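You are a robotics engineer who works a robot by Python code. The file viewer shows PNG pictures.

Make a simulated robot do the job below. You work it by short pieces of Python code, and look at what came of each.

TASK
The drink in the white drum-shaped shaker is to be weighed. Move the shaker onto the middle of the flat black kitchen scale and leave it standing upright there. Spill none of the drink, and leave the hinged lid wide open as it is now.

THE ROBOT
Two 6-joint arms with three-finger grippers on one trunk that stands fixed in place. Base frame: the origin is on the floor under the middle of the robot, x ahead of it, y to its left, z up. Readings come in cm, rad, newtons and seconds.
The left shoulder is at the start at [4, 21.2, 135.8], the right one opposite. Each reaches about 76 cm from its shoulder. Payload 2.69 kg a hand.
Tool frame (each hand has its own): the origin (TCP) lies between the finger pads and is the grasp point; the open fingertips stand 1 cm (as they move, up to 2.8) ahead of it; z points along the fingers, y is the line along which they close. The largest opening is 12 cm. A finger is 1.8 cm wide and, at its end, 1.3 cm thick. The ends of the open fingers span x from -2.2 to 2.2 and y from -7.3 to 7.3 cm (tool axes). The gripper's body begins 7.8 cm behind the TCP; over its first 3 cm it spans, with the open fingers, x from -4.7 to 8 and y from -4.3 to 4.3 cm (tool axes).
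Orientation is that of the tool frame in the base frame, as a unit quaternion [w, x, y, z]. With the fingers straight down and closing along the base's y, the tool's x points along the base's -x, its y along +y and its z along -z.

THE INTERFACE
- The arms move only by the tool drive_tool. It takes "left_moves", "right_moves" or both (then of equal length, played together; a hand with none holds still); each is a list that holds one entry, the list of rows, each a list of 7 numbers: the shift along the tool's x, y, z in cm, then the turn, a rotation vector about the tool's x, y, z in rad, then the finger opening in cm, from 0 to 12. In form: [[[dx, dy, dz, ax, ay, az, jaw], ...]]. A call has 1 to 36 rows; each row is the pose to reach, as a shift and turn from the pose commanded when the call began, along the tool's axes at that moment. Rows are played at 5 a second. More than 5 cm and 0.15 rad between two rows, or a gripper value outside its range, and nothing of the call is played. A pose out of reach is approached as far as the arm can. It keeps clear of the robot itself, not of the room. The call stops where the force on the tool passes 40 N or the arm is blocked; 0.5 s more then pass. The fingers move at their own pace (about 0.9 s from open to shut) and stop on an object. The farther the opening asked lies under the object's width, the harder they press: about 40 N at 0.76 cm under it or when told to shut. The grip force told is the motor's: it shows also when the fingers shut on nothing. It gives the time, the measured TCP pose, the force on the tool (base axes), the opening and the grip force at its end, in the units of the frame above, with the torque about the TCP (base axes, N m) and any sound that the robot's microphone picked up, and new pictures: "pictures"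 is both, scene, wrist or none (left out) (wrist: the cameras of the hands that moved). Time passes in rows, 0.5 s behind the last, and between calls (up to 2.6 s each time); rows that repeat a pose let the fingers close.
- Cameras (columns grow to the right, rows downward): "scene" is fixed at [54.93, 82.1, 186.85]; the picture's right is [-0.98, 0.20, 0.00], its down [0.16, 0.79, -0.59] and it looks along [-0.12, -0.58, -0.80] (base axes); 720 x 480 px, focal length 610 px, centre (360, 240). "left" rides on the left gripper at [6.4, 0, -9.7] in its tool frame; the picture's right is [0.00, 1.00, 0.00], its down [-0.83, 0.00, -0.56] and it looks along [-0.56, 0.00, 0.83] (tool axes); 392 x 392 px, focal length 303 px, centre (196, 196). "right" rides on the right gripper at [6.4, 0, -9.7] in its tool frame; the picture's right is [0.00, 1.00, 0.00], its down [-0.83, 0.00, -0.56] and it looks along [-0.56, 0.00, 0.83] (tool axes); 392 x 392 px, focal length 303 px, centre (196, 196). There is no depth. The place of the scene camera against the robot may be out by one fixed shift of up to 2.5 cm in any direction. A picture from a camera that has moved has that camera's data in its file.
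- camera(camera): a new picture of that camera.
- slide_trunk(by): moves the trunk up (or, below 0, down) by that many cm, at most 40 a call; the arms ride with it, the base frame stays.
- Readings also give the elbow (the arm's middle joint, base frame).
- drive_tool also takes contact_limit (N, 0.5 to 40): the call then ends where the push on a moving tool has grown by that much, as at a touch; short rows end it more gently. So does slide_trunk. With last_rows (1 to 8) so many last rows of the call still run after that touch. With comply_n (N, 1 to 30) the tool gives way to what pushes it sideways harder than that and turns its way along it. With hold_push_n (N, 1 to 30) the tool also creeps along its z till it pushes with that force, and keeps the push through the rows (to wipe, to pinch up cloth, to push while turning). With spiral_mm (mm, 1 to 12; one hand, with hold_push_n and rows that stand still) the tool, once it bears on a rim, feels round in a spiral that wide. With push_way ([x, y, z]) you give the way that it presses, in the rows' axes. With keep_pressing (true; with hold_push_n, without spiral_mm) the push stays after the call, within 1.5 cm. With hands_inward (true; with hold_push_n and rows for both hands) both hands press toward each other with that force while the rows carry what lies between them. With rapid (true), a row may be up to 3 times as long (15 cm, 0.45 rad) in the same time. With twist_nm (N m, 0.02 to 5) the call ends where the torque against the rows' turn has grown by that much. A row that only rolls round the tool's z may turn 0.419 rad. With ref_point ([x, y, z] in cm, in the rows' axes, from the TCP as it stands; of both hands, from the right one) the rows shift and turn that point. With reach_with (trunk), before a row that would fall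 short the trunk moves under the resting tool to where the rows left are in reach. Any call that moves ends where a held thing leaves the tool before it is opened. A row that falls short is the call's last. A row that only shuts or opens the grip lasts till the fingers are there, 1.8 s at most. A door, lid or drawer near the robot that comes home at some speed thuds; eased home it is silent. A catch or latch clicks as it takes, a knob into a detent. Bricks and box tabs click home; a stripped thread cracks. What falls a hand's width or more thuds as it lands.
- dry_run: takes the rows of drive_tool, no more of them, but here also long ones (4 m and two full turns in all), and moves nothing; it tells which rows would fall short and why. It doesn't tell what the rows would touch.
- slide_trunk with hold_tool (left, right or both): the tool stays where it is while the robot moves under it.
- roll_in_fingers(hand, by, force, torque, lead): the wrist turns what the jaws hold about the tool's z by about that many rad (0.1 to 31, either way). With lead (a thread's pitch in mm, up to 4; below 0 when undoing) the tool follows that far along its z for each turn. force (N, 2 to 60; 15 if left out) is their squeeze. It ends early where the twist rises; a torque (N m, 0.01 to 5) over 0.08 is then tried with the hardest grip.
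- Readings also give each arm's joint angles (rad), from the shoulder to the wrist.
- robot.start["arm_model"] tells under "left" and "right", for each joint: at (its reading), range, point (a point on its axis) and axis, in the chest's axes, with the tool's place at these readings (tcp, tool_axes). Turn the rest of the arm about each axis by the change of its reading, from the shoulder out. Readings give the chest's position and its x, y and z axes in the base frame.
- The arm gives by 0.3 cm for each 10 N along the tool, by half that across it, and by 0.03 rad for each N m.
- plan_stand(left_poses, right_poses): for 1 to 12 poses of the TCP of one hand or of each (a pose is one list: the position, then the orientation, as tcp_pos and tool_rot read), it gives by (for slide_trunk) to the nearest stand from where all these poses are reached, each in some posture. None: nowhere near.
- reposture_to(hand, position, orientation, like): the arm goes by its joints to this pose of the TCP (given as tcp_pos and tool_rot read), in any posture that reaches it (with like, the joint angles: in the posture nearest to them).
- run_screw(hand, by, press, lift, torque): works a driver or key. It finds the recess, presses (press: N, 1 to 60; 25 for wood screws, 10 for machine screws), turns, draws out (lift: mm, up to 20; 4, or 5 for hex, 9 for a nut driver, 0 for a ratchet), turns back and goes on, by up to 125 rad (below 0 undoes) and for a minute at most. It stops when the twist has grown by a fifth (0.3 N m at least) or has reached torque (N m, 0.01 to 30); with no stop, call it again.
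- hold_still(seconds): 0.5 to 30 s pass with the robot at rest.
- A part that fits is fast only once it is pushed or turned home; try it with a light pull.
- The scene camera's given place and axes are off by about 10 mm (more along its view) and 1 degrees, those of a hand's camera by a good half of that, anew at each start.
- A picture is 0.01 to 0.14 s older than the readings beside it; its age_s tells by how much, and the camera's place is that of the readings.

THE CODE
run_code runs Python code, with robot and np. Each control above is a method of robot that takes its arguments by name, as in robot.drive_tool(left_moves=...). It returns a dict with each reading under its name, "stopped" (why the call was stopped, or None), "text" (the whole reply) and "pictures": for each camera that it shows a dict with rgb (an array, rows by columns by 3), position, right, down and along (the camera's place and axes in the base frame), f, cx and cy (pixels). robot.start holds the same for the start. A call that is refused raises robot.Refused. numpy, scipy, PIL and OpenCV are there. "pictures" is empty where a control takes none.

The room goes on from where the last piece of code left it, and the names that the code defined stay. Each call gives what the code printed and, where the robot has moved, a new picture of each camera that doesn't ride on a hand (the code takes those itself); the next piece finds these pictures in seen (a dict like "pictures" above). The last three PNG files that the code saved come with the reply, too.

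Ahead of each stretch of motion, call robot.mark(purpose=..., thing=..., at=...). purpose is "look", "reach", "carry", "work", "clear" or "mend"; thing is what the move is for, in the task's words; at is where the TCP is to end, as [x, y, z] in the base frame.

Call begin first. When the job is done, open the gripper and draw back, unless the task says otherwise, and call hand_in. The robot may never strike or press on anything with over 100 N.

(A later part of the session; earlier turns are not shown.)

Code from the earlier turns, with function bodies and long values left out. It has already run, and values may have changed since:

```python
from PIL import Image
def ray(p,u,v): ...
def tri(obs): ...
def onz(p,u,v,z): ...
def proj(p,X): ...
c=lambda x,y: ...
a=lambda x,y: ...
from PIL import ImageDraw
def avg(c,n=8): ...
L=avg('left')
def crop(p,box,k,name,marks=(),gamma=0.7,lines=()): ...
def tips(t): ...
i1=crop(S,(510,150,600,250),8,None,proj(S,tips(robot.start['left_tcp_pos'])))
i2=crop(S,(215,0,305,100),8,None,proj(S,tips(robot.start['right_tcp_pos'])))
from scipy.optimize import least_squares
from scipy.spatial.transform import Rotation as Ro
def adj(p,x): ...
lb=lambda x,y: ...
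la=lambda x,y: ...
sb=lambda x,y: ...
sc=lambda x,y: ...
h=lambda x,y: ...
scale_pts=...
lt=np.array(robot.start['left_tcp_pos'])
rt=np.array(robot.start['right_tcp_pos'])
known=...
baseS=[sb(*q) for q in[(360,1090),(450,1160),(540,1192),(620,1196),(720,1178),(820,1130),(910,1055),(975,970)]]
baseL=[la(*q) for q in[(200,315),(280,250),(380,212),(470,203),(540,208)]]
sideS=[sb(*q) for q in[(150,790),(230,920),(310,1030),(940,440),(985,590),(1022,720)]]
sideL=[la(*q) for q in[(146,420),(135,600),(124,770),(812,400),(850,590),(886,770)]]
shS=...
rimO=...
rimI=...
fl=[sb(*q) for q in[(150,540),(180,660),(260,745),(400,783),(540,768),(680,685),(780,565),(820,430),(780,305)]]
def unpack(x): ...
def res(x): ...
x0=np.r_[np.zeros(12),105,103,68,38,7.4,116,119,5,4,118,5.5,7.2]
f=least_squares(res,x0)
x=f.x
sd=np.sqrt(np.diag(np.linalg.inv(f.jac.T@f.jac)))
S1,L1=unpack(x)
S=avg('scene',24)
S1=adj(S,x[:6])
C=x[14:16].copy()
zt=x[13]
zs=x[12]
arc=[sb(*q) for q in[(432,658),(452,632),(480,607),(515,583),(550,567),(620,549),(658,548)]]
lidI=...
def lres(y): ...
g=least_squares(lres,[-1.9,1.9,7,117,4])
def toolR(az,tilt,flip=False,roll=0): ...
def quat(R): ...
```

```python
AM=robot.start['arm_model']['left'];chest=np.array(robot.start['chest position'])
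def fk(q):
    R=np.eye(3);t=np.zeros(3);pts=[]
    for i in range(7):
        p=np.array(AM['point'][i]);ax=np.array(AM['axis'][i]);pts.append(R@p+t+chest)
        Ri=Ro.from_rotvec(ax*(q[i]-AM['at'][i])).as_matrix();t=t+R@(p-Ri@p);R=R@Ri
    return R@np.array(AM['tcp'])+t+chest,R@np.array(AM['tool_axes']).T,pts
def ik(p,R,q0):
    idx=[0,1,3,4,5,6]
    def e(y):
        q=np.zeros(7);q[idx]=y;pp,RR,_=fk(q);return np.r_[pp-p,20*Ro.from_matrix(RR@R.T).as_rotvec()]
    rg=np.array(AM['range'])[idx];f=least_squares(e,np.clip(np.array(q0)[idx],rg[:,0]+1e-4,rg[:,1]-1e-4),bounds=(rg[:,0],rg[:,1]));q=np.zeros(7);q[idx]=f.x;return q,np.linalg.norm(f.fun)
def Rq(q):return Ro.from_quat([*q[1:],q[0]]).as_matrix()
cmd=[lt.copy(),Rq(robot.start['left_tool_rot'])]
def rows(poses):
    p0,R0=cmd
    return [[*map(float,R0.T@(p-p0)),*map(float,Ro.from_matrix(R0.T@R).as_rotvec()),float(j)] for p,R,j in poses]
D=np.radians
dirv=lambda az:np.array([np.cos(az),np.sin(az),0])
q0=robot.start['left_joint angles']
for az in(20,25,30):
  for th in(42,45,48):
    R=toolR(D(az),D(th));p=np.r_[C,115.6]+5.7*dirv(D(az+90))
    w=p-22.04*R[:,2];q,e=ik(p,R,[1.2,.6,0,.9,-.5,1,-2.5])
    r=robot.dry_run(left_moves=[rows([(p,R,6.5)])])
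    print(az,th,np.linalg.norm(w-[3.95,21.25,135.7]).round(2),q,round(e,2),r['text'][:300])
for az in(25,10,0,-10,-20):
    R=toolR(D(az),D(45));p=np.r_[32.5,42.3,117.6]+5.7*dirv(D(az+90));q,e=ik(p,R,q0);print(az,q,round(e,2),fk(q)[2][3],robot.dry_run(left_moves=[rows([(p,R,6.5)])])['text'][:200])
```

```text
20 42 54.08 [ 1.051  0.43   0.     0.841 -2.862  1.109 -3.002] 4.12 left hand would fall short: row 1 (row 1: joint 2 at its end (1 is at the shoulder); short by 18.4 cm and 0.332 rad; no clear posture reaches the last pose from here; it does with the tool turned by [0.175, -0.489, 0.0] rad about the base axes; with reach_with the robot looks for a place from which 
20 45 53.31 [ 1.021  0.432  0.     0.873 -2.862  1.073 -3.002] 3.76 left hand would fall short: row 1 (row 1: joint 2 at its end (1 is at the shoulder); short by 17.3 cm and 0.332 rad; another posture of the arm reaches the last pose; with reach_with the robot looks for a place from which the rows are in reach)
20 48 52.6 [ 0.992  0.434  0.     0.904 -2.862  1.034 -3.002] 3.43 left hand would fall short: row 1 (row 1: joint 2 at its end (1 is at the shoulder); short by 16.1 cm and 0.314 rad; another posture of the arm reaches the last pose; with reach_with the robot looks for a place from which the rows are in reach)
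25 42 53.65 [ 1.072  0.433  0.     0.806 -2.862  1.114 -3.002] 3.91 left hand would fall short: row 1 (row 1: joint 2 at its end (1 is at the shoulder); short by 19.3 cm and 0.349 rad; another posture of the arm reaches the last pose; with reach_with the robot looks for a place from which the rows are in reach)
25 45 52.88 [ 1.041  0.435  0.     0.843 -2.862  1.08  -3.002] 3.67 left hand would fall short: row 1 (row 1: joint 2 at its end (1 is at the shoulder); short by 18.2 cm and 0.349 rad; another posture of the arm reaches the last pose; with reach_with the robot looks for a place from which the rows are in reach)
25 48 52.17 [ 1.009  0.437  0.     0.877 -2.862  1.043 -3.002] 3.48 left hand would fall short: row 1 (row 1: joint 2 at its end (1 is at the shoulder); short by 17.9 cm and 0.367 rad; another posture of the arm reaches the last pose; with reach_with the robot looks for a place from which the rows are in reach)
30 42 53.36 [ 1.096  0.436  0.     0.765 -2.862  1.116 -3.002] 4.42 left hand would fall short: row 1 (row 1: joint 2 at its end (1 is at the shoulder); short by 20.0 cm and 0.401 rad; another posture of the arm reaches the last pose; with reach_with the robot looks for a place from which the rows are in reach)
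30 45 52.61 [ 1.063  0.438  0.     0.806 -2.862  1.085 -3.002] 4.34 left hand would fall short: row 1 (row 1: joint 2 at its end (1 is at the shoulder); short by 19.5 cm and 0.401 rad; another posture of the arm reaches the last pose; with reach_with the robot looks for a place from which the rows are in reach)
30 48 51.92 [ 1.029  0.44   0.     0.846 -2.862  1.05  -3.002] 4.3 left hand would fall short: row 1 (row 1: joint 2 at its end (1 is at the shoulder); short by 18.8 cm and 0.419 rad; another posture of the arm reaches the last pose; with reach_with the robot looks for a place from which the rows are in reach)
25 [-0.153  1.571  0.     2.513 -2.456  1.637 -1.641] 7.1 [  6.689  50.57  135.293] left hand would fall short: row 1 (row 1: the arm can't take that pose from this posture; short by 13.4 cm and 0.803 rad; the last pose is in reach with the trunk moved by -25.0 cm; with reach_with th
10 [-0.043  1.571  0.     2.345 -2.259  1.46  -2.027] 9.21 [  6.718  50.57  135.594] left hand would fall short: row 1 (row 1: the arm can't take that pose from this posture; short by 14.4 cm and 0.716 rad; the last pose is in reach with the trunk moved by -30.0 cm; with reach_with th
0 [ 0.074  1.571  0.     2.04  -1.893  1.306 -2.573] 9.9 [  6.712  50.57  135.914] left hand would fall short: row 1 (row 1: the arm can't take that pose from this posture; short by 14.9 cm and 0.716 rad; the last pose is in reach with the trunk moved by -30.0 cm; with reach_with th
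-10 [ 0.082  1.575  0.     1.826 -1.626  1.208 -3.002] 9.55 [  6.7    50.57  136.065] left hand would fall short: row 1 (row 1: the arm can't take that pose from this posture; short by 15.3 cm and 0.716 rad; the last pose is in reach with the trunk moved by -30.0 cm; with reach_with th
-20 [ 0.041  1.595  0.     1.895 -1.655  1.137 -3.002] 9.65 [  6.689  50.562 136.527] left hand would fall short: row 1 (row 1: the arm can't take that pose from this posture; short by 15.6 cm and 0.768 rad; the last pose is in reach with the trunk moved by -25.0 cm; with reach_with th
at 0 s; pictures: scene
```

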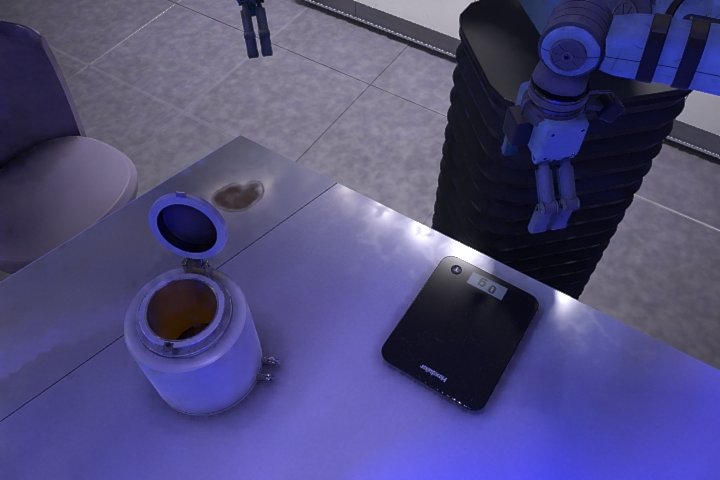

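```python
RG=np.array(AM['range'])
def margin(q):
    m=np.minimum(q-RG[:,0],RG[:,1]-q);m[2]=9;return m.min()
for az in(15,25,35):
  for th in(44,47):
    R=toolR(D(az),D(th));p=np.r_[C,115.6]+5.7*dirv(D(az+90))
    q,e=ik(p,R,[1.2,.3,0,.6,0,-1,0]);print('pick',az,th,q,round(e,2))
for dz in(0,-10,-15,-20,-25,-30):
  for az in(-90,-60,-30,0,25,45,60,75,90,105,120):
    R=toolR(D(az),D(45));p=np.r_[32.5,42.3,117.6-dz]+5.7*dirv(D(az+90))
    out=[]
    for s in([.6,.6,0,2.2,0,-1.5,0],[.6,.6,0,2.2,-1.5,-1.5,1],[.6,.6,0,2.2,1.5,-1.5,-1]):
        q,e=ik(p,R,s)
        if e<.05:print(dz,az,q,'m',margin(q).round(2),'elbow',fk(q)[2][3]+[0,0,dz]);break
print(onz(S1,*h(673,366),zt),onz(S1,*h(1440,741),zt))
```

```text
pick 15 44 [ 1.38   0.381  0.     0.21   0.173 -0.826 -0.148] 0.52
pick 15 47 [ 1.311  0.385  0.     0.325  0.199 -0.839 -0.139] 0.0
pick 25 44 [ 1.274  0.337  0.     0.446 -0.01  -0.974  0.154] 0.0
pick 25 47 [ 1.175  0.341  0.     0.618  0.002 -1.001  0.175] 0.0
pick 35 44 [ 1.231  0.285  0.     0.548 -0.187 -1.074  0.404] 0.0
pick 35 47 [ 1.153  0.285  0.     0.678 -0.195 -1.082  0.418] 0.0
0 -60 [ 0.104  1.433  0.     1.328  2.169 -1.422 -1.32 ] m 0.59 elbow [  7.124  50.294 131.998]
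-10 -60 [-0.088  1.825  0.     1.288  2.611 -1.384 -1.402] m 0.25 elbow [  7.356  49.627 132.808]
-15 -60 [-0.114  1.96   0.     1.206  2.749 -1.458 -1.418] m 0.11 elbow [  7.971  48.374 131.445]
-15 60 [ 0.379  2.075  0.     2.498  1.424 -1.655  1.854] m 0.02 elbow [  1.274  46.915 134.896]
-15 75 [ 0.107  2.519  0.     2.444  1.611 -1.356  2.188] m 0.05 elbow [  4.167  38.348 144.678]
-20 45 [ 0.74   1.836  0.     2.347  1.459 -1.831  1.329] m 0.17 elbow [  0.818  49.545 123.244]
-20 60 [ 0.411  2.322  0.     2.365  1.606 -1.476  1.713] m 0.15 elbow [ -1.506  42.669 135.163]
-25 -30 [ 0.447  1.926  0.     1.404  2.324 -1.435 -0.609] m 0.54 elbow [  2.034  48.734 121.107]
-25 25 [ 0.889  1.813  0.     2.075  1.585 -1.729  0.783] m 0.28 elbow [  0.235  49.713 117.291]
-25 45 [ 0.602  2.23   0.     2.187  1.675 -1.483  1.235] m 0.33 elbow [ -3.939  44.429 127.067]
-25 60 [ 0.424  2.502  0.     2.204  1.774 -1.385  1.529] m 0.06 elbow [ -3.205  38.731 133.296]
-30 -30 [ 0.247  2.154  0.     1.205  2.611 -1.448 -0.765] m 0.25 elbow [  2.686  45.722 122.036]
-30 0 [ 0.639  2.063  0.     1.644  2.052 -1.39   0.065] m 0.5 elbow [ -2.088  47.088 118.479]
-30 25 [ 0.657  2.205  0.     1.894  1.861 -1.396  0.653] m 0.36 elbow [ -4.465  44.867 121.153]
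-30 45 [ 0.535  2.444  0.     2.002  1.861 -1.364  1.068] m 0.12 elbow [ -5.129  40.086 126.44 ]
[ 45.642   8.647 100.204] [ -2.295  56.023 100.204]
at 0 s; pictures: none, as the robot has not moved
```

```python
for th in(45,50,55):
 for dz in(1,0,-10):
  for az in(-80,-70,-60,-55,-50,-45,-40,-30,90,105,120,135):
    R=toolR(D(az),D(th));p=np.r_[32.5,42.3,117.6-dz]+5.7*dirv(D(az+90))
    for s in([.3,1.1,0,1.4,1.8,-1.5,-1.2],[.3,.2,0,2.2,-1.5,-1.5,1],[.3,.2,0,2.2,-.5,-1.9,1]):
        q,e=ik(p,R,s)
        if e<.05:print(th,dz,az,q,'m',margin(q).round(2),'elbow',fk(q)[2][3]+[0,0,dz]);break
```

```text
45 1 -70 [ 0.475  1.165  0.     1.18   1.834 -1.794 -1.377] m 0.21 elbow [ 11.709  48.189 127.675]
45 1 -60 [ 0.094  1.414  0.     1.323  2.156 -1.413 -1.334] m 0.59 elbow [  7.137  50.213 132.415]
45 0 -70 [ 0.5    1.171  0.     1.185  1.835 -1.813 -1.356] m 0.19 elbow [ 11.856  48.261 127.023]
45 0 -60 [ 0.104  1.433  0.     1.328  2.169 -1.422 -1.32 ] m 0.59 elbow [  7.124  50.294 131.998]
45 -10 -60 [ 0.654  1.317  0.     1.289  1.931 -1.828 -1.035] m 0.18 elbow [ 10.617  49.637 121.562]
50 1 -70 [ 0.465  1.158  0.     1.11   1.903 -1.791 -1.434] m 0.22 elbow [ 11.698  48.112 127.439]
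50 1 -60 [ 0.047  1.413  0.     1.272  2.266 -1.396 -1.423] m 0.6 elbow [  6.935  50.209 132.251]
50 0 -70 [ 0.486  1.167  0.     1.118  1.907 -1.805 -1.411] m 0.2 elbow [ 11.78   48.214 126.814]
50 0 -60 [ 0.043  1.441  0.     1.279  2.293 -1.395 -1.415] m 0.57 elbow [  6.881  50.327 132.051]
50 -10 -60 [ 0.528  1.381  0.     1.262  2.088 -1.72  -1.112] m 0.29 elbow [  9.122  50.048 122.342]
55 1 -70 [ 0.465  1.143  0.     1.034  1.962 -1.802 -1.489] m 0.21 elbow [ 11.884  47.933 127.087]
55 1 -60 [ 0.036  1.387  0.     1.216  2.343 -1.41  -1.494] m 0.52 elbow [  6.911  50.081 131.466]
55 0 -70 [ 0.482  1.154  0.     1.045  1.97  -1.812 -1.465] m 0.2 elbow [ 11.901  48.067 126.48 ]
55 0 -60 [ 0.024  1.419  0.     1.226  2.375 -1.405 -1.488] m 0.49 elbow [  6.828  50.234 131.34 ]
55 -10 -60 [ 0.379  1.449  0.     1.234  2.269 -1.617 -1.214] m 0.39 elbow [  7.84   50.355 123.43 ]
at 0 s; pictures: none, as the robot has not moved
```

```python
AZ=D(22);TH=D(45)
Rg=toolR(AZ,TH);pg=np.r_[C,115.6]+5.7*dirv(AZ+np.pi/2)
qg,e=ik(pg,Rg,[1.2,.3,0,.6,0,-1,0]);print(pg,qg,e)
for back,up in((18,0),(16,3),(20,2)):
    pp=pg-back*Rg[:,2]+[0,0,up];qp,e=ik(pp,Rg,qg);print('pre',pp,qp,e)
    for s in np.linspace(0,1,11):
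        p,R,pts=fk(np.array(q0)*(1-s)+qp*s);print('  ',p.round(1),R[:,2].round(2),pts[3].round(0),np.linalg.norm(p[:2]-C).round(1))
CS=np.array([32.5,42.3])
for pw in(1,):
    q=qg
    for s in np.linspace(0,1,15):
        az=AZ+(D(-65)-AZ)*s**pw;R=toolR(az,TH);p=np.r_[C+(CS-C)*s,120]+5.7*dirv(az+np.pi/2)
        q,e=ik(p,R,q);print(round(s,2),q,round(e,2),margin(q).round(2))
p[2]=117.5
for b in(0,3,6,9,12):print(b,*ik(p-b*R[:,2],R,q),*ik(p+[0,0,b],R,q))
```

```text
[ 68.18   45.065 115.6  ] [ 1.265  0.352  0.     0.45   0.05  -0.948  0.077] 4.0237488720887395e-13
pre [ 56.378  40.297 128.328] [ 1.024  0.438  0.     1.612  0.162 -1.878  0.21 ] 7.478678211309919e-14
   [ 24.6  35.7 125.1] [-0. -0. -1.] [  4.  48. 148.] 45.9
   [ 31.5  28.3 128.4] [ 0.3  -0.43 -0.85] [  4.  50. 144.] 40.4
   [ 37.4  24.1 136.7] [ 0.53 -0.71 -0.46] [  5.  50. 140.] 36.5
   [ 41.4  24.9 146.9] [ 0.67 -0.74  0.03] [  7.  51. 136.] 32.5
   [ 43.6  30.8 155.5] [ 0.71 -0.53  0.46] [  9.  50. 132.] 28.2
   [ 45.2  39.6 159.7] [ 0.7  -0.15  0.69] [ 12.  49. 129.] 25.1
   [ 47.3  48.5 158.3] [0.7  0.26 0.67] [ 15.  47. 127.] 24.6
   [ 50.3  54.1 152.1] [0.73 0.55 0.41] [ 19.  44. 125.] 24.6
   [ 53.7  54.5 143.3] [0.76 0.64 0.02] [ 22.  41. 124.] 22.2
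   [ 56.2  49.3 134.7] [ 0.76  0.52 -0.38] [ 25.  38. 124.] 17.0
   [ 56.4  40.3 128.3] [ 0.66  0.26 -0.71] [ 28.  34. 124.] 13.9
pre [ 57.69   40.827 129.914] [ 1.104  0.421  0.     1.507  0.133 -1.851  0.171] 6.559585387397273e-14
   [ 24.6  35.7 125.1] [-0. -0. -1.] [  4.  48. 148.] 45.9
   [ 31.8  28.5 128.7] [ 0.31 -0.43 -0.85] [  4.  50. 144.] 40.1
   [ 37.9  24.7 137.3] [ 0.55 -0.7  -0.45] [  5.  50. 140.] 35.8
   [ 41.8  26.  147.9] [ 0.68 -0.73  0.05] [  7.  51. 136.] 31.7
   [ 43.8  32.3 156.7] [ 0.71 -0.5   0.49] [ 10.  50. 132.] 27.5
   [ 45.2  41.5 160.9] [ 0.69 -0.12  0.71] [ 13.  49. 129.] 25.2
   [ 47.1  50.5 159.3] [0.67 0.29 0.68] [ 16.  47. 127.] 25.5
   [ 50.3  56.1 153. ] [0.7  0.59 0.41] [ 19.  44. 126.] 25.8
   [ 54.1  56.1 144.3] [0.74 0.67 0.02] [ 23.  41. 125.] 23.0
   [ 57.1  50.5 135.9] [ 0.75  0.54 -0.39] [ 26.  37. 125.] 17.0
   [ 57.7  40.8 129.9] [ 0.66  0.26 -0.71] [ 29.  33. 126.] 12.7
pre [ 55.067  39.767 131.742] [ 1.107  0.43   0.     1.643  0.15  -1.988  0.191] 8.192530981192619e-12
   [ 24.6  35.7 125.1] [-0. -0. -1.] [  4.  48. 148.] 45.9
   [ 31.7  28.1 128.7] [ 0.31 -0.44 -0.84] [  4.  50. 144.] 40.3
   [ 37.5  23.9 137.5] [ 0.55 -0.71 -0.44] [  5.  50. 140.] 36.4
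   [ 41.1  24.9 148.3] [ 0.67 -0.74  0.08] [  7.  51. 136.] 32.8
   [ 42.9  31.  157.4] [ 0.69 -0.51  0.51] [  9.  50. 132.] 28.8
   [ 44.   40.2 161.7] [ 0.67 -0.11  0.74] [ 12.  49. 129.] 26.3
   [ 45.8  49.1 160.2] [0.66 0.3  0.69] [ 16.  47. 127.] 26.3
   [ 48.8  54.5 154. ] [0.69 0.59 0.42] [ 19.  44. 126.] 26.1
   [ 52.4  54.5 145.5] [0.74 0.67 0.02] [ 23.  41. 125.] 23.2
   [ 55.   49.  137.4] [ 0.75  0.53 -0.39] [ 26.  38. 125.] 17.8
   [ 55.1  39.8 131.7] [ 0.66  0.26 -0.71] [ 29.  33. 126.] 15.2
0.0 [ 1.327  0.356  0.     0.504  0.038 -1.061  0.068] 0.0 0.47
0.07 [ 1.174  0.43   0.     0.806  0.215 -1.222 -0.047] 0.0 0.77
0.14 [ 1.081  0.507  0.     0.969  0.379 -1.31  -0.139] 0.0 0.7
0.21 [ 1.009  0.586  0.     1.076  0.541 -1.369 -0.221] 0.0 0.64
0.29 [ 0.947  0.665  0.     1.148  0.701 -1.408 -0.301] 0.0 0.6
0.36 [ 0.893  0.743  0.     1.195  0.859 -1.436 -0.383] 0.0 0.57
0.43 [ 0.843  0.817  0.     1.223  1.011 -1.458 -0.47 ] 0.0 0.55
0.5 [ 0.795  0.887  0.     1.238  1.157 -1.479 -0.563] 0.0 0.53
0.57 [ 0.75   0.951  0.     1.244  1.294 -1.504 -0.661] 0.0 0.5
0.64 [ 0.706  1.011  0.     1.243  1.421 -1.533 -0.762] 0.0 0.47
0.71 [ 0.662  1.065  0.     1.24   1.538 -1.568 -0.864] 0.0 0.44
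0.79 [ 0.615  1.117  0.     1.238  1.647 -1.607 -0.964] 0.0 0.4
0.86 [ 0.564  1.167  0.     1.239  1.749 -1.647 -1.062] 0.0 0.36
0.93 [ 0.502  1.22   0.     1.246  1.849 -1.683 -1.159] 0.0 0.32
1.0 [ 0.424  1.28   0.     1.261  1.953 -1.709 -1.259] 0.0 0.3
0 [ 0.347  1.27   0.     1.256  1.96  -1.651 -1.313] 5.980902795724039e-14 [ 0.347  1.27   0.     1.256  1.96  -1.651 -1.313] 5.980902795724039e-14
3 [ 0.418  1.297  0.     1.177  1.959 -1.741 -1.339] 2.8077766104818792e-14 [ 0.442  1.28   0.     1.261  1.949 -1.722 -1.248] 4.6574982849666755e-14
6 [ 0.545  1.295  0.     1.078  1.899 -1.867 -1.362] 5.2041085097779705e-14 [ 0.576  1.263  0.     1.252  1.908 -1.821 -1.177] 1.0956059587047614e-11
9 [ 0.718  1.275  0.     0.962  1.783 -2.007 -1.394] 0.08550646193162023 [ 0.74   1.224  0.     1.228  1.843 -1.94  -1.106] 1.4181777147513431e-12
12 [ 0.716  1.34   0.     0.943  1.826 -2.007 -1.408] 1.0997184380224108 [ 0.856  1.21   0.     1.228  1.817 -2.007 -1.038] 0.429607079614733
at 0 s; pictures: none, as the robot has not moved
```

```python
from scipy.optimize import minimize
pp=pg-17*Rg[:,2]+[0,0,1];qp,e=ik(pp,Rg,qg);print(pp,qp)
q0=np.array(q0)
def seg(qa,qb,n=9):return [fk(qa*(1-s)+qb*s) for s in np.linspace(0,1,n)]
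def cost(y,show=False):
    qm=np.insert(y,2,0);F=seg(q0,qm)+seg(qm,qp)[1:]
    Pp=np.array([f[0] for f in F]);l=np.linalg.norm(np.diff(Pp,axis=0),axis=1).sum()
    rot=sum(np.linalg.norm(Ro.from_matrix(F[i][1].T@F[i+1][1]).as_rotvec()) for i in range(len(F)-1))
    jl=np.linalg.norm(qm-q0)+np.linalg.norm(qp-qm)
    pen=(np.maximum(0,122-Pp[:,2])**2).sum()+(np.maximum(0,24-Pp[:,0])**2).sum()+(np.maximum(0,Pp[:9,0]-44)**2).sum()+(np.maximum(0,Pp[:,0]-pp[0])**2).sum()
    if show:
        print(qm,l,rot,jl,pen)
        for f in F:print('  ',f[0].round(1),f[1][:,2].round(2),f[1][:,0].round(2),f[2][3].round(0),f[2][5].round(0))
    return l+10*rot+10*jl+pen
o=minimize(cost,[.3,1.2,1.9,0,-.5,-1],bounds=[(-1,2),(0,1.3),(.5,2.4),(-2.7,2.7),(-1.9,-.4),(-2.8,2.8)],method='L-BFGS-B',options={'maxiter':40})
cost(o.x,True)
```

```text
[ 57.034  40.562 128.621] [ 1.048  0.432  0.     1.567  0.152 -1.856  0.196]
[-0.128  0.577  0.     2.362 -0.57  -0.4   -0.907] 70.0621082351876 6.20763924553473 5.343041515313809 0.4305405513182563
   [ 24.6  35.7 125.1] [-0. -0. -1.] [-1.  0.  0.] [  4.  48. 148.] [ 25.  36. 147.]
   [ 27.5  28.5 123.1] [ 0.09 -0.36 -0.93] [-0.98 -0.19 -0.02] [  5.  50. 143.] [ 25.  36. 144.]
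   [ 29.9  22.1 123.8] [ 0.18 -0.66 -0.73] [-0.92 -0.37  0.11] [  6.  50. 138.] [ 26.  37. 140.]
   [ 32.4  17.5 126.6] [ 0.28 -0.86 -0.44] [-0.81 -0.45  0.38] [  7.  50. 133.] [ 26.  36. 136.]
   [ 35.1  15.7 130.1] [ 0.4  -0.91 -0.11] [-0.64 -0.36  0.68] [  7.  49. 128.] [ 26.  36. 133.]
   [ 37.9  16.5 133.1] [ 0.54 -0.82  0.18] [-0.44 -0.1   0.89] [  7.  48. 123.] [ 26.  35. 129.]
   [ 40.7  19.5 134.3] [ 0.69 -0.62  0.37] [-0.25  0.28  0.93] [  6.  45. 118.] [ 25.  33. 126.]
   [ 43.   23.7 133. ] [ 0.83 -0.34  0.44] [-0.12  0.66  0.74] [  5.  41. 114.] [ 25.  31. 123.]
   [ 44.4  27.8 128.9] [ 0.93 -0.06  0.35] [-0.09  0.93  0.37] [  4.  37. 111.] [ 24.  29. 121.]
   [ 48.1  32.8 128.7] [0.95 0.13 0.29] [-0.17  0.98  0.12] [  7.  37. 111.] [ 27.  30. 122.]
   [ 51.   37.1 128.3] [0.94 0.29 0.18] [-0.27  0.95 -0.14] [ 11.  36. 111.] [ 30.  31. 124.]
   [ 53.4  40.5 127.7] [0.91 0.41 0.05] [-0.36  0.85 -0.39] [ 14.  36. 112.] [ 33.  31. 127.]
   [ 55.2  42.8 127.1] [ 0.87  0.48 -0.1 ] [-0.44  0.67 -0.6 ] [ 18.  35. 114.] [ 36.  32. 129.]
   [ 56.5  43.9 126.7] [ 0.83  0.5  -0.27] [-0.51  0.44 -0.74] [ 21.  35. 116.] [ 38.  33. 133.]
   [ 57.3  43.8 126.7] [ 0.78  0.46 -0.43] [-0.56  0.19 -0.8 ] [ 24.  34. 119.] [ 40.  34. 136.]
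   [ 57.5  42.6 127.3] [ 0.72  0.38 -0.58] [-0.61 -0.05 -0.79] [ 26.  34. 121.] [ 42.  34. 140.]
   [ 57.   40.6 128.6] [ 0.66  0.26 -0.71] [-0.66 -0.26 -0.71] [ 28.  34. 125.] [ 43.  35. 144.]
at 0 s; pictures: none, as the robot has not moved
```

```python
qm=np.insert(o.x,2,0);pm,Rm,_=fk(qm)
robot.mark(purpose='reach',thing='white drum-shaped shaker',at=[float(v) for v in pg])
def show(r):
    print({k:v for k,v in r.items() if k.startswith('left') or k in('stopped','time_s','chest position')})
try:
    r=robot.reposture_to(hand='left',position=[float(v) for v in pm],orientation=quat(Rm),like=[float(v) for v in qm])
    print(r['text']);cmd=[pm.copy(),Rm.copy()]
except robot.Refused as e:print('refused',e)
```

```text
refused it found no way there; nothing moved
at 0 s; pictures: scene
```

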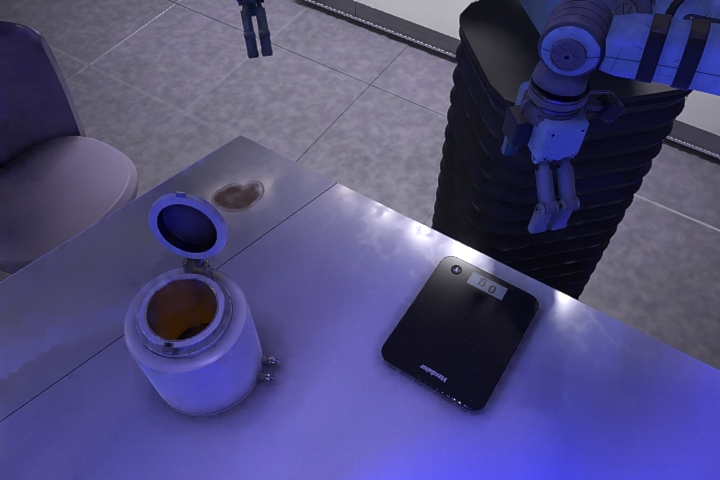

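```python
F=seg(q0,qm,30)[1:]
r=robot.dry_run(left_moves=[rows([(f[0],f[1],12) for f in F]+[(f[0],f[1],6.5) for f in seg(qm,qp,6)[1:]]+[(pg,Rg,6.5)])]);print(r)
r=robot.dry_run(left_moves=[rows([(pm,Rm,12)])]);print(r['text'])
r=robot.dry_run(left_moves=[rows([(pp,Rg,12)])]);print(r['text'])
```

```text
{'stopped': None, 'text': "left hand would fall short: row 23, 24, 25, 26, 27, 28, 29, 30, 31, 32, 33, 34, 35 (row 23: the arm can't take that pose from this posture; short by 0.6 cm and 0.052 rad; another posture of the arm reaches the last pose; with reach_with the robot looks for a place from which the rows are in reach)", 'left hand would fall short': "row 23, 24, 25, 26, 27, 28, 29, 30, 31, 32, 33, 34, 35 (row 23: the arm can't take that pose from this posture; short by 0.6 cm and 0.052 rad; another posture of the arm reaches the last pose; with reach_with the robot looks for a place from which the rows are in reach)", 'pictures': {}}
left hand would fall short: row 1 (row 1: joint 2, 3 at its end (1 is at the shoulder); short by 17.4 cm and 2.059 rad; another posture of the arm reaches the last pose; with reach_with the robot looks for a place from which the rows are in reach)
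left hand would fall short: row 1 (row 1: joint 2 at its end (1 is at the shoulder); short by 9.1 cm and 0.227 rad; another posture of the arm reaches the last pose; with reach_with the robot looks for a place from which the rows are in reach)
at 0 s; pictures: scene
```

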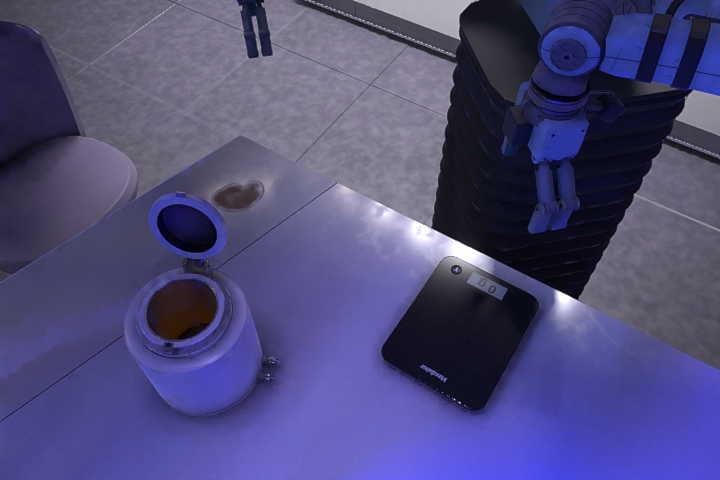

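```python
def dry(poses):return robot.dry_run(left_moves=[rows(poses)])['text']
def jp(qs,ns):
    out=[]
    for qa,qb,n in zip(qs[:-1],qs[1:],ns):out+=[(f[0],f[1],6.5) for f in seg(np.array(qa),np.array(qb),n+1)[1:]]
    return out
print('coarse',dry(jp([q0,qm,qp],[8,6])+[(pg,Rg,6.5)])[:260])
qa=q0+(qm-q0)*0.6
qb=qa.copy();qb[[0,1,3]]=[1.0,.3,1.0]
print('shoulder only',dry(jp([q0,qa,qb],[18,10]))[:260])
qb=qa.copy();qb[5]=-qa[5]
print('pure pitch',dry(jp([q0,qa,qb,qp],[16,5,14])+[(pg,Rg,6.5)])[:260])
print('pure pitch 1',dry(jp([q0,qa,qb,qp],[16,1,14])+[(pg,Rg,6.5)])[:260])
```

```text
coarse left hand would fall short: row 3, 7, 8, 9, 10, 11, 12, 13, 14, 15 (row 3: the arm can't take that pose from this posture; short by 4.9 cm and 0.419 rad; another posture of the arm reaches the last pose; with reach_with the robot looks for a place from which t
shoulder only left hand would fall short: row 27, 28 (row 27: the arm is stretched; short by 2.9 cm and 5.655 rad; another posture of the arm reaches the last pose; with reach_with the robot looks for a place from which the rows are in reach)
pure pitch left hand would fall short: row 8, 19, 20, 23 (row 8: the arm can't take that pose from this posture; short by 1.7 cm and 0.14 rad; another posture of the arm reaches the last pose; with reach_with the robot looks for a place from which the rows are in reach)
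pure pitch 1 left hand would fall short: row 8, 17, 18, 19, 20, 21, 22, 23, 24, 25, 26, 27, 28, 29, 30, 31, 32 (row 8: the arm can't take that pose from this posture; short by 1.7 cm and 0.14 rad; another posture of the arm reaches the last pose; with reach_with the robot
at 0 s; pictures: scene
```

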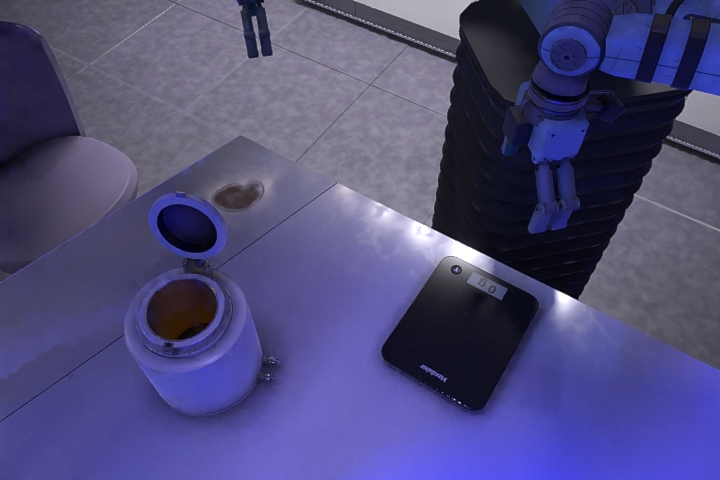

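```python
def dev(qa,qb):
    Pp=np.array([f[0] for f in seg(qa,qb,13)]);l=np.linspace(0,1,13)[:,None]*(Pp[-1]-Pp[0])+Pp[0]
    return np.linalg.norm(Pp-l,axis=1).max(),min(Pp[0,2],Pp[-1,2])-Pp[:,2].min()
cands=[]
for j2lo,q4hi,j6hi in[(0.8,2.2,-.6),(1.0,2.2,-.4),(1.2,2.2,-.4),(1.1,2.0,-.8)]:
    oo=minimize(cost,[.0,1.25,2.0,-.3,-.9,-1],bounds=[(-.9,2),(j2lo,1.3),(.5,q4hi),(-2.6,2.6),(-1.8,j6hi),(-2.7,2.7)],method='L-BFGS-B',options={'maxiter':30})
    q=np.insert(oo.x,2,0);cands.append(q);print(oo.fun,dev(q0,q));cost(oo.x,True)
```

```text
204.03346031877592 (np.float64(16.998247813577613), np.float64(0.6806644498320509))
[ 0.233  0.8    0.     2.2   -1.073 -0.6   -0.904] 86.45852548917367 6.3549142272307275 5.225497537270299 1.7708171845919651
   [ 24.6  35.7 125.1] [-0. -0. -1.] [-1.  0.  0.] [  4.  48. 148.] [ 25.  36. 147.]
   [ 29.7  30.  124.6] [ 0.2  -0.3  -0.93] [-0.97 -0.21 -0.14] [  5.  49. 144.] [ 25.  37. 145.]
   [ 34.2  25.1 126.6] [ 0.38 -0.56 -0.74] [-0.89 -0.44 -0.12] [  6.  50. 140.] [ 26.  37. 143.]
   [ 38.1  21.7 130.7] [ 0.52 -0.73 -0.45] [-0.79 -0.6   0.05] [  7.  51. 136.] [ 27.  38. 141.]
   [ 41.   20.7 135.8] [ 0.63 -0.77 -0.11] [-0.71 -0.63  0.32] [  8.  50. 131.] [ 27.  38. 138.]
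   [ 43.2  22.2 140.8] [ 0.69 -0.68  0.23] [-0.66 -0.48  0.58] [  9.  49. 127.] [ 28.  37. 136.]
   [ 44.5  25.9 144.6] [ 0.72 -0.48  0.5 ] [-0.64 -0.19  0.74] [ 10.  47. 123.] [ 29.  36. 134.]
   [ 45.   31.3 146.2] [ 0.71 -0.18  0.68] [-0.66  0.16  0.74] [ 11.  45. 120.] [ 29.  35. 131.]
   [ 44.8  37.2 145.2] [0.68 0.15 0.72] [-0.69  0.46  0.55] [ 11.  42. 116.] [ 30.  34. 129.]
   [ 46.3  42.8 144.8] [0.66 0.38 0.65] [-0.69  0.65  0.32] [ 14.  41. 116.] [ 32.  34. 131.]
   [ 48.   47.4 143.1] [0.65 0.57 0.5 ] [-0.67  0.74  0.03] [ 16.  40. 117.] [ 34.  35. 132.]
   [ 49.7  50.5 140.4] [0.65 0.69 0.31] [-0.64  0.72 -0.27] [ 18.  39. 117.] [ 35.  35. 134.]
   [ 51.7  51.9 137.2] [0.66 0.75 0.08] [-0.61  0.6  -0.53] [ 20.  38. 118.] [ 37.  35. 135.]
   [ 53.6  51.4 133.9] [ 0.68  0.72 -0.15] [-0.58  0.39 -0.71] [ 23.  37. 119.] [ 39.  36. 137.]
   [ 55.4  49.1 131.2] [ 0.69  0.62 -0.37] [-0.57  0.16 -0.8 ] [ 25.  36. 121.] [ 40.  35. 139.]
   [ 56.6  45.3 129.4] [ 0.69  0.46 -0.56] [-0.6  -0.08 -0.8 ] [ 27.  35. 123.] [ 41.  35. 142.]
   [ 57.   40.6 128.6] [ 0.66  0.26 -0.71] [-0.66 -0.26 -0.71] [ 28.  34. 125.] [ 43.  35. 144.]
206.64421359461977 (np.float64(15.009930475785733), np.float64(0.2564148474589558))
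[ 0.372  1.     0.     2.2   -0.684 -0.4   -0.987] 91.70443470985498 6.307674389578128 4.972726785751483 2.1357671314687066
   [ 24.6  35.7 125.1] [-0. -0. -1.] [-1.  0.  0.] [  4.  48. 148.] [ 25.  36. 147.]
   [ 28.8  30.  125.2] [ 0.17 -0.3  -0.94] [-0.97 -0.2  -0.11] [  5.  49. 145.] [ 25.  37. 146.]
   [ 32.6  24.9 127.6] [ 0.33 -0.56 -0.76] [-0.9  -0.42 -0.08] [  5.  50. 141.] [ 25.  37. 144.]
   [ 35.9  21.4 131.9] [ 0.45 -0.74 -0.5 ] [-0.82 -0.57  0.09] [  6.  51. 138.] [ 26.  38. 143.]
   [ 38.7  20.  137.3] [ 0.55 -0.81 -0.19] [-0.74 -0.58  0.34] [  7.  50. 135.] [ 26.  38. 141.]
   [ 40.9  20.8 142.7] [ 0.62 -0.77  0.13] [-0.67 -0.44  0.6 ] [  8.  50. 131.] [ 27.  38. 140.]
   [ 42.7  23.7 147.1] [ 0.67 -0.62  0.4 ] [-0.61 -0.16  0.77] [ 10.  49. 128.] [ 28.  37. 138.]
   [ 44.2  28.1 149.9] [ 0.7  -0.39  0.59] [-0.57  0.19  0.8 ] [ 11.  48. 125.] [ 29.  37. 137.]
   [ 45.5  33.4 150.5] [ 0.72 -0.12  0.68] [-0.53  0.54  0.66] [ 12.  46. 122.] [ 29.  36. 136.]
   [ 47.3  39.8 150.8] [0.74 0.14 0.66] [-0.52  0.75  0.41] [ 14.  45. 121.] [ 31.  37. 136.]
   [ 49.   45.3 149.3] [0.74 0.37 0.56] [-0.51  0.86  0.1 ] [ 16.  43. 121.] [ 33.  37. 137.]
   [ 50.8  49.4 146.3] [0.75 0.54 0.38] [-0.49  0.84 -0.23] [ 18.  42. 121.] [ 34.  37. 138.]
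   [ 52.6  51.5 142.3] [0.75 0.64 0.16] [-0.48  0.7  -0.52] [ 20.  40. 121.] [ 36.  37. 139.]
   [ 54.4  51.4 138.1] [ 0.76  0.65 -0.08] [-0.49  0.48 -0.73] [ 23.  39. 121.] [ 38.  37. 140.]
   [ 56.   49.3 134. ] [ 0.75  0.58 -0.32] [-0.52  0.21 -0.83] [ 25.  37. 122.] [ 39.  37. 141.]
   [ 56.9  45.6 130.8] [ 0.72  0.44 -0.54] [-0.57 -0.05 -0.82] [ 27.  35. 123.] [ 41.  36. 143.]
   [ 57.   40.6 128.6] [ 0.66  0.26 -0.71] [-0.66 -0.26 -0.71] [ 28.  34. 125.] [ 43.  35. 144.]
209.7136782647935 (np.float64(15.55843128673176), np.float64(0.0))
[ 0.507  1.2    0.     2.2   -0.08  -0.4   -0.96 ] 95.68935118582752 6.269809178330212 4.9586320202586585 1.7399150930772715
   [ 24.6  35.7 125.1] [-0. -0. -1.] [-1.  0.  0.] [  4.  48. 148.] [ 25.  36. 147.]
   [ 27.9  29.1 126. ] [ 0.15 -0.33 -0.93] [-0.97 -0.22 -0.08] [  4.  49. 146.] [ 25.  36. 147.]
   [ 31.1  23.6 129.6] [ 0.28 -0.61 -0.74] [-0.9  -0.43  0.01] [  5.  50. 143.] [ 25.  37. 146.]
   [ 33.9  20.1 135. ] [ 0.4  -0.79 -0.46] [-0.81 -0.54  0.23] [  5.  50. 140.] [ 25.  38. 145.]
   [ 36.3  19.  141.3] [ 0.49 -0.86 -0.14] [-0.71 -0.49  0.51] [  6.  51. 137.] [ 25.  38. 144.]
   [ 38.5  20.4 147.2] [ 0.57 -0.8   0.16] [-0.59 -0.27  0.76] [  7.  50. 135.] [ 26.  38. 144.]
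   [ 40.7  23.8 151.8] [ 0.65 -0.65  0.4 ] [-0.47  0.07  0.88] [  9.  50. 132.] [ 26.  38. 143.]
   [ 42.9  28.4 154.2] [ 0.72 -0.43  0.54] [-0.34  0.46  0.82] [ 10.  50. 130.] [ 27.  38. 142.]
   [ 45.3  33.1 154.2] [ 0.8  -0.2   0.57] [-0.22  0.78  0.58] [ 12.  49. 128.] [ 28.  38. 142.]
   [ 47.6  39.3 154. ] [0.83 0.04 0.55] [-0.24  0.92  0.3 ] [ 13.  47. 126.] [ 29.  38. 142.]
   [ 49.7  44.5 152.1] [0.85 0.25 0.46] [-0.27  0.96 -0.02] [ 16.  46. 125.] [ 31.  39. 142.]
   [ 51.6  48.4 148.8] [0.86 0.41 0.31] [-0.31  0.89 -0.34] [ 18.  44. 124.] [ 33.  39. 142.]
   [ 53.4  50.4 144.6] [0.85 0.51 0.11] [-0.35  0.72 -0.6 ] [ 20.  43. 123.] [ 35.  39. 142.]
   [ 55.   50.4 140. ] [ 0.84  0.53 -0.11] [-0.41  0.48 -0.78] [ 22.  41. 123.] [ 37.  39. 142.]
   [ 56.3  48.6 135.5] [ 0.81  0.49 -0.33] [-0.48  0.21 -0.85] [ 24.  38. 123.] [ 39.  38. 143.]
   [ 57.1  45.2 131.6] [ 0.75  0.39 -0.54] [-0.56 -0.05 -0.82] [ 27.  36. 124.] [ 41.  37. 143.]
   [ 57.   40.6 128.6] [ 0.66  0.26 -0.71] [-0.66 -0.26 -0.71] [ 28.  34. 125.] [ 43.  35. 144.]
219.07822394619635 (np.float64(20.501851434035867), np.float64(0.0))
[ 0.597  1.1    0.     2.    -0.517 -0.8   -0.766] 105.30750047806836 6.393875400232375 4.916284392768885 0.6691255381153665
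   [ 24.6  35.7 125.1] [-0. -0. -1.] [-1.  0.  0.] [  4.  48. 148.] [ 25.  36. 147.]
   [ 30.2  29.7 126.7] [ 0.24 -0.33 -0.91] [-0.95 -0.27 -0.16] [  4.  49. 145.] [ 25.  37. 147.]
   [ 35.3  25.2 131.6] [ 0.45 -0.59 -0.67] [-0.84 -0.53 -0.1 ] [  5.  50. 142.] [ 25.  38. 146.]
   [ 39.3  23.2 138.7] [ 0.61 -0.72 -0.32] [-0.73 -0.67  0.13] [  6.  50. 139.] [ 26.  39. 146.]
   [ 42.   24.4 146.4] [ 0.7  -0.71  0.06] [-0.66 -0.62  0.43] [  7.  51. 136.] [ 26.  40. 145.]
   [ 43.5  28.6 153.2] [ 0.74 -0.54  0.4 ] [-0.64 -0.36  0.68] [  8.  50. 133.] [ 27.  41. 144.]
   [ 44.2  35.1 157.6] [ 0.72 -0.26  0.64] [-0.66  0.02  0.75] [ 10.  50. 131.] [ 28.  41. 143.]
   [ 44.4  42.6 158.7] [0.68 0.07 0.73] [-0.69  0.4   0.6 ] [ 12.  49. 128.] [ 29.  41. 143.]
   [ 44.7  49.8 156.4] [0.63 0.41 0.66] [-0.71  0.65  0.27] [ 14.  47. 126.] [ 31.  41. 142.]
   [ 45.8  53.5 153.6] [0.63 0.57 0.54] [-0.68  0.73  0.01] [ 16.  46. 125.] [ 32.  41. 142.]
   [ 47.3  55.9 150. ] [0.63 0.68 0.37] [-0.64  0.73 -0.25] [ 17.  45. 124.] [ 33.  41. 142.]
   [ 49.2  56.9 145.8] [0.65 0.74 0.18] [-0.6   0.64 -0.49] [ 19.  43. 124.] [ 35.  41. 142.]
   [ 51.2  56.2 141.4] [ 0.67  0.74 -0.03] [-0.56  0.48 -0.67] [ 21.  42. 123.] [ 36.  40. 142.]
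   [ 53.3  54.1 137.2] [ 0.69  0.68 -0.23] [-0.55  0.29 -0.79] [ 23.  40. 123.] [ 38.  39. 142.]
   [ 55.1  50.6 133.6] [ 0.7   0.57 -0.42] [-0.56  0.08 -0.83] [ 25.  38. 124.] [ 40.  38. 143.]
   [ 56.4  46.  130.7] [ 0.69  0.43 -0.58] [-0.59 -0.11 -0.8 ] [ 27.  36. 124.] [ 41.  36. 143.]
   [ 57.   40.6 128.6] [ 0.66  0.26 -0.71] [-0.66 -0.26 -0.71] [ 28.  34. 125.] [ 43.  35. 144.]
at 0 s; pictures: none, as the robot has not moved
```

```python
tries=[np.array([0.03,0.68,0,2.2,-0.75,-0.5,-0.85]),cands[0],cands[1],cands[2]]
moved=False
for q in tries:
    pm,Rm,_=fk(q);print(q,pm,dev(q0,q))
    try:
        r=robot.reposture_to(hand='left',position=[float(v) for v in pm],orientation=quat(Rm),like=[float(v) for v in q])
        print(r['text']);cmd=[pm.copy(),Rm.copy()];qm=q;moved=True;break
    except robot.Refused as e:print('refused',e)
```

```text
[ 0.03  0.68  0.    2.2  -0.75 -0.5  -0.85] [ 47.982  34.637 131.943] (np.float64(16.77386562045828), np.float64(1.1677407890513365))
refused it found no way there; nothing moved
[ 0.233  0.8    0.     2.2   -1.073 -0.6   -0.904] [ 44.782  37.195 145.176] (np.float64(16.998247813577613), np.float64(0.6806644498320509))
refused it found no way there; nothing moved
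[ 0.372  1.     0.     2.2   -0.684 -0.4   -0.987] [ 45.454  33.384 150.487] (np.float64(15.009930475785733), np.float64(0.2564148474589558))
refused it found no way there; nothing moved
[ 0.507  1.2    0.     2.2   -0.08  -0.4   -0.96 ] [ 45.319  33.127 154.231] (np.float64(15.55843128673176), np.float64(0.0))
time_s: 2.8
left_tcp_pos: [45.33, 33.12, 154.16]
left_tool_rot: [0.436, 0.449, 0.122, 0.771]
left_force: [0.2, 0.9, 0.5]
left_moment: [0.01, -0.01, -0.02]
left_finger_gap: 11.98
left_finger_force: 0.1
left_joint angles: [-0.002, 1.922, 0.0, 2.201, -0.909, -0.876, 0.328]
left_elbow: [6.7, 48.65, 145.93]
right_tcp_pos: [55.27, -21.15, 113.66]
right_tool_rot: [-0.001, 0.0, 1.0, 0.0]
right_force: [0.1, -0.7, -0.2]
right_moment: [-0.02, 0.0, -0.01]
right_finger_gap: 12.0
right_finger_force: 0.0
right_joint angles: [1.213, 0.0, 0.0, 0.794, 0.0, -2.009, 0.0]
right_elbow: [32.31, -21.28, 127.72]
trunk travel left (down, up): [-48.4, 1.3]
chest position: [-0.02, 0.06, 135.69]
chest axes: [[1.0, 0.0, -0.0002], [0.0, 1.0, -0.0001], [0.0002, 0.0001, 1.0]]
at 3 s; pictures: scene
```

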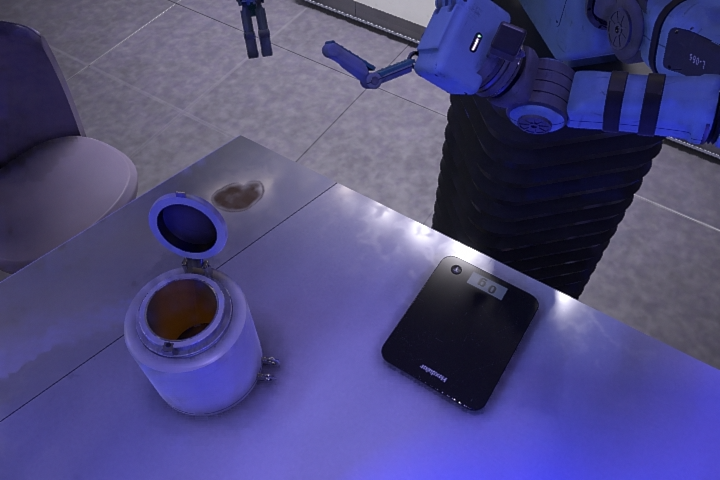

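```python
q1=np.array(r['left_joint angles']);print(fk(q1)[0],dev(q0,q1))
for f_ in seg(q0,q1):print('  ',f_[0].round(1),f_[1][:,2].round(2))
print(dev(q1,qp))
for f_ in seg(q1,qp,13):print('  ',f_[0].round(1),f_[1][:,2].round(2),f_[1][:,1].round(2),f_[2][3].round(0),f_[2][5].round(0))
for n in(20,26,30,34):print(n,dry(jp([q1,qp],[n])+[(pg,Rg,6.5)])[:260])
```

```text
[ 45.212  33.148 154.223] (np.float64(13.187979688486937), np.float64(0.012509323945721462))
   [ 24.6  35.7 125.1] [-0. -0. -1.]
   [ 29.4  31.5 125.4] [ 0.2  -0.2  -0.96]
   [ 34.   27.9 127.3] [ 0.39 -0.37 -0.84]
   [ 38.2  25.4 130.7] [ 0.56 -0.5  -0.66]
   [ 41.8  24.1 135.1] [ 0.7  -0.57 -0.43]
   [ 44.4  24.3 140.2] [ 0.8  -0.57 -0.17]
   [ 45.9  26.1 145.4] [ 0.86 -0.5   0.1 ]
   [ 46.2  29.1 150.2] [ 0.86 -0.38  0.35]
   [ 45.2  33.1 154.2] [ 0.8  -0.2   0.57]
(np.float64(29.09884564855979), np.float64(0.0))
   [ 45.2  33.1 154.2] [ 0.8  -0.2   0.57] [-0.56 -0.59  0.58] [  7.  49. 146.] [ 28.  38. 142.]
   [ 43.9  39.7 157. ] [0.73 0.01 0.68] [-0.58 -0.51  0.63] [  6.  50. 143.] [ 28.  39. 142.]
   [ 42.3  46.2 158. ] [0.64 0.24 0.73] [-0.61 -0.41  0.68] [  6.  50. 139.] [ 28.  41. 142.]
   [ 40.7  52.2 157.2] [0.55 0.46 0.7 ] [-0.65 -0.28  0.7 ] [  7.  51. 136.] [ 29.  42. 142.]
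   [ 39.7  57.3 154.7] [0.47 0.64 0.6 ] [-0.69 -0.15  0.71] [  8.  50. 133.] [ 29.  43. 141.]
   [ 39.5  61.2 151. ] [0.42 0.79 0.45] [-0.73 -0.    0.68] [ 10.  50. 130.] [ 30.  44. 141.]
   [ 40.2  63.4 146.4] [0.4  0.88 0.26] [-0.76  0.15  0.64] [ 12.  48. 127.] [ 31.  44. 141.]
   [ 42.   63.8 141.6] [0.41 0.91 0.05] [-0.76  0.31  0.57] [ 15.  47. 125.] [ 33.  44. 140.]
   [ 44.7  62.4 137. ] [ 0.45  0.88 -0.16] [-0.75  0.47  0.47] [ 17.  45. 124.] [ 35.  43. 140.]
   [ 48.   59.1 133.1] [ 0.51  0.79 -0.35] [-0.7   0.61  0.36] [ 20.  42. 123.] [ 37.  42. 141.]
   [ 51.4  54.2 130.3] [ 0.57  0.65 -0.5 ] [-0.63  0.74  0.24] [ 23.  40. 123.] [ 39.  40. 141.]
   [ 54.6  47.9 128.8] [ 0.62  0.47 -0.63] [-0.52  0.85  0.12] [ 26.  37. 124.] [ 41.  38. 143.]
   [ 57.   40.6 128.6] [ 0.66  0.26 -0.71] [-0.37  0.93  0.  ] [ 28.  34. 125.] [ 43.  35. 144.]
20 every row is in reach
26 left hand would fall short: row 6, 7 (row 6: the arm can't take that pose from this posture; short by 3.1 cm and 0.122 rad; another posture of the arm reaches the last pose; with reach_with the robot looks for a place from which the rows are in reach)
30 left hand would fall short: row 7 (row 7: the arm can't take that pose from this posture; short by 2.8 cm and 0.105 rad; another posture of the arm reaches the last pose; with reach_with the robot looks for a place from which the rows are in reach)
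34 left hand would fall short: row 7 (row 7: the arm can't take that pose from this posture; short by 1.4 cm and 0.052 rad; another posture of the arm reaches the last pose; with reach_with the robot looks for a place from which the rows are in reach)
at 3 s; pictures: scene
```

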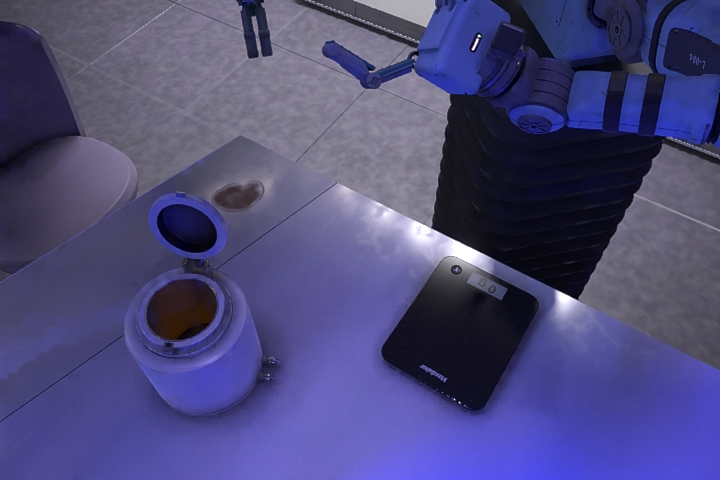

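```python
from scipy.spatial.transform import Slerp
ease=lambda s:s*s*(3-2*s)
pp=pg-19*Rg[:,2]+[0,0,0.5];qp,e=ik(pp,Rg,qg);print(pp,qp,e)
def mk(n,bow=0.0):
    sl=Slerp([0,1],Ro.from_matrix([cmd[1],Rg]));out=[];off=cmd[0]-fk(q1)[0]
    for s in np.linspace(0,1,n+1)[1:]:
        w=fk(q1*(1-s)+qp*s)[2][5]+off*(1-s);R=Ro.from_rotvec([0,0,bow*np.sin(np.pi*s)]).as_matrix()@sl(s).as_matrix()
        out.append((w+22.04*R[:,2],R,12 if s<.5 else 6.5))
    return out
def steps(ps):
    ps=[(cmd[0],cmd[1],0)]+ps
    return max(np.linalg.norm(a_[0]-b_[0]) for a_,b_ in zip(ps,ps[1:])),max(np.linalg.norm(Ro.from_matrix(a_[1].T@b_[1]).as_rotvec()) for a_,b_ in zip(ps,ps[1:]))
for bow in(0,.15):
  for n in(14,16,18,20,22,24):
    ps=mk(n,bow);print(bow,n,np.round(steps(ps),2),dry(ps+[(pg,Rg,6.5)])[:150])
for p,R,j in mk(18,.15):print(p.round(1),R[:,2].round(2))
```

```text
[ 55.723  40.032 129.535] [ 1.048  0.438  0.     1.637  0.161 -1.925  0.208] 5.193795336744008e-13
0 14 [4.59 0.19] every row is in reach
0 16 [4.05 0.16] every row is in reach
0 18 [3.62 0.15] every row is in reach
0 20 [3.28 0.13] every row is in reach
0 22 [2.99 0.12] every row is in reach
0 24 [2.75 0.11] every row is in reach
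0.15 14 [5.12 0.2 ] every row is in reach
0.15 16 [4.51 0.17] every row is in reach
0.15 18 [4.03 0.15] every row is in reach
0.15 20 [3.65 0.14] every row is in reach
0.15 22 [3.33 0.13] every row is in reach
0.15 24 [3.06 0.11] every row is in reach
[ 45.8  37.  154.4] [ 0.82 -0.08  0.57]
[ 46.2  40.7 154.2] [0.83 0.04 0.55]
[ 46.5  44.2 153.5] [0.84 0.16 0.52]
[ 46.7  47.4 152.5] [0.83 0.27 0.48]
[ 46.8  50.3 151.1] [0.82 0.37 0.42]
[ 47.   52.8 149.4] [0.81 0.46 0.36]
[ 47.2  54.9 147.4] [0.8  0.54 0.28]
[ 47.5  56.4 145.3] [0.78 0.6  0.19]
[ 48.   57.3 143. ] [0.76 0.64 0.1 ]
[ 48.6  57.7 140.8] [ 0.75  0.66 -0.  ]
[ 49.4  57.5 138.5] [ 0.73  0.67 -0.1 ]
[ 50.3  56.6 136.4] [ 0.72  0.66 -0.21]
[ 51.2  55.2 134.5] [ 0.71  0.63 -0.31]
[ 52.3  53.2 132.8] [ 0.71  0.58 -0.4 ]
[ 53.3  50.7 131.4] [ 0.7   0.52 -0.49]
[ 54.3  47.6 130.3] [ 0.69  0.45 -0.57]
[ 55.1  44.  129.7] [ 0.67  0.36 -0.65]
[ 55.7  40.  129.5] [ 0.66  0.26 -0.71]
at 3 s; pictures: scene
```

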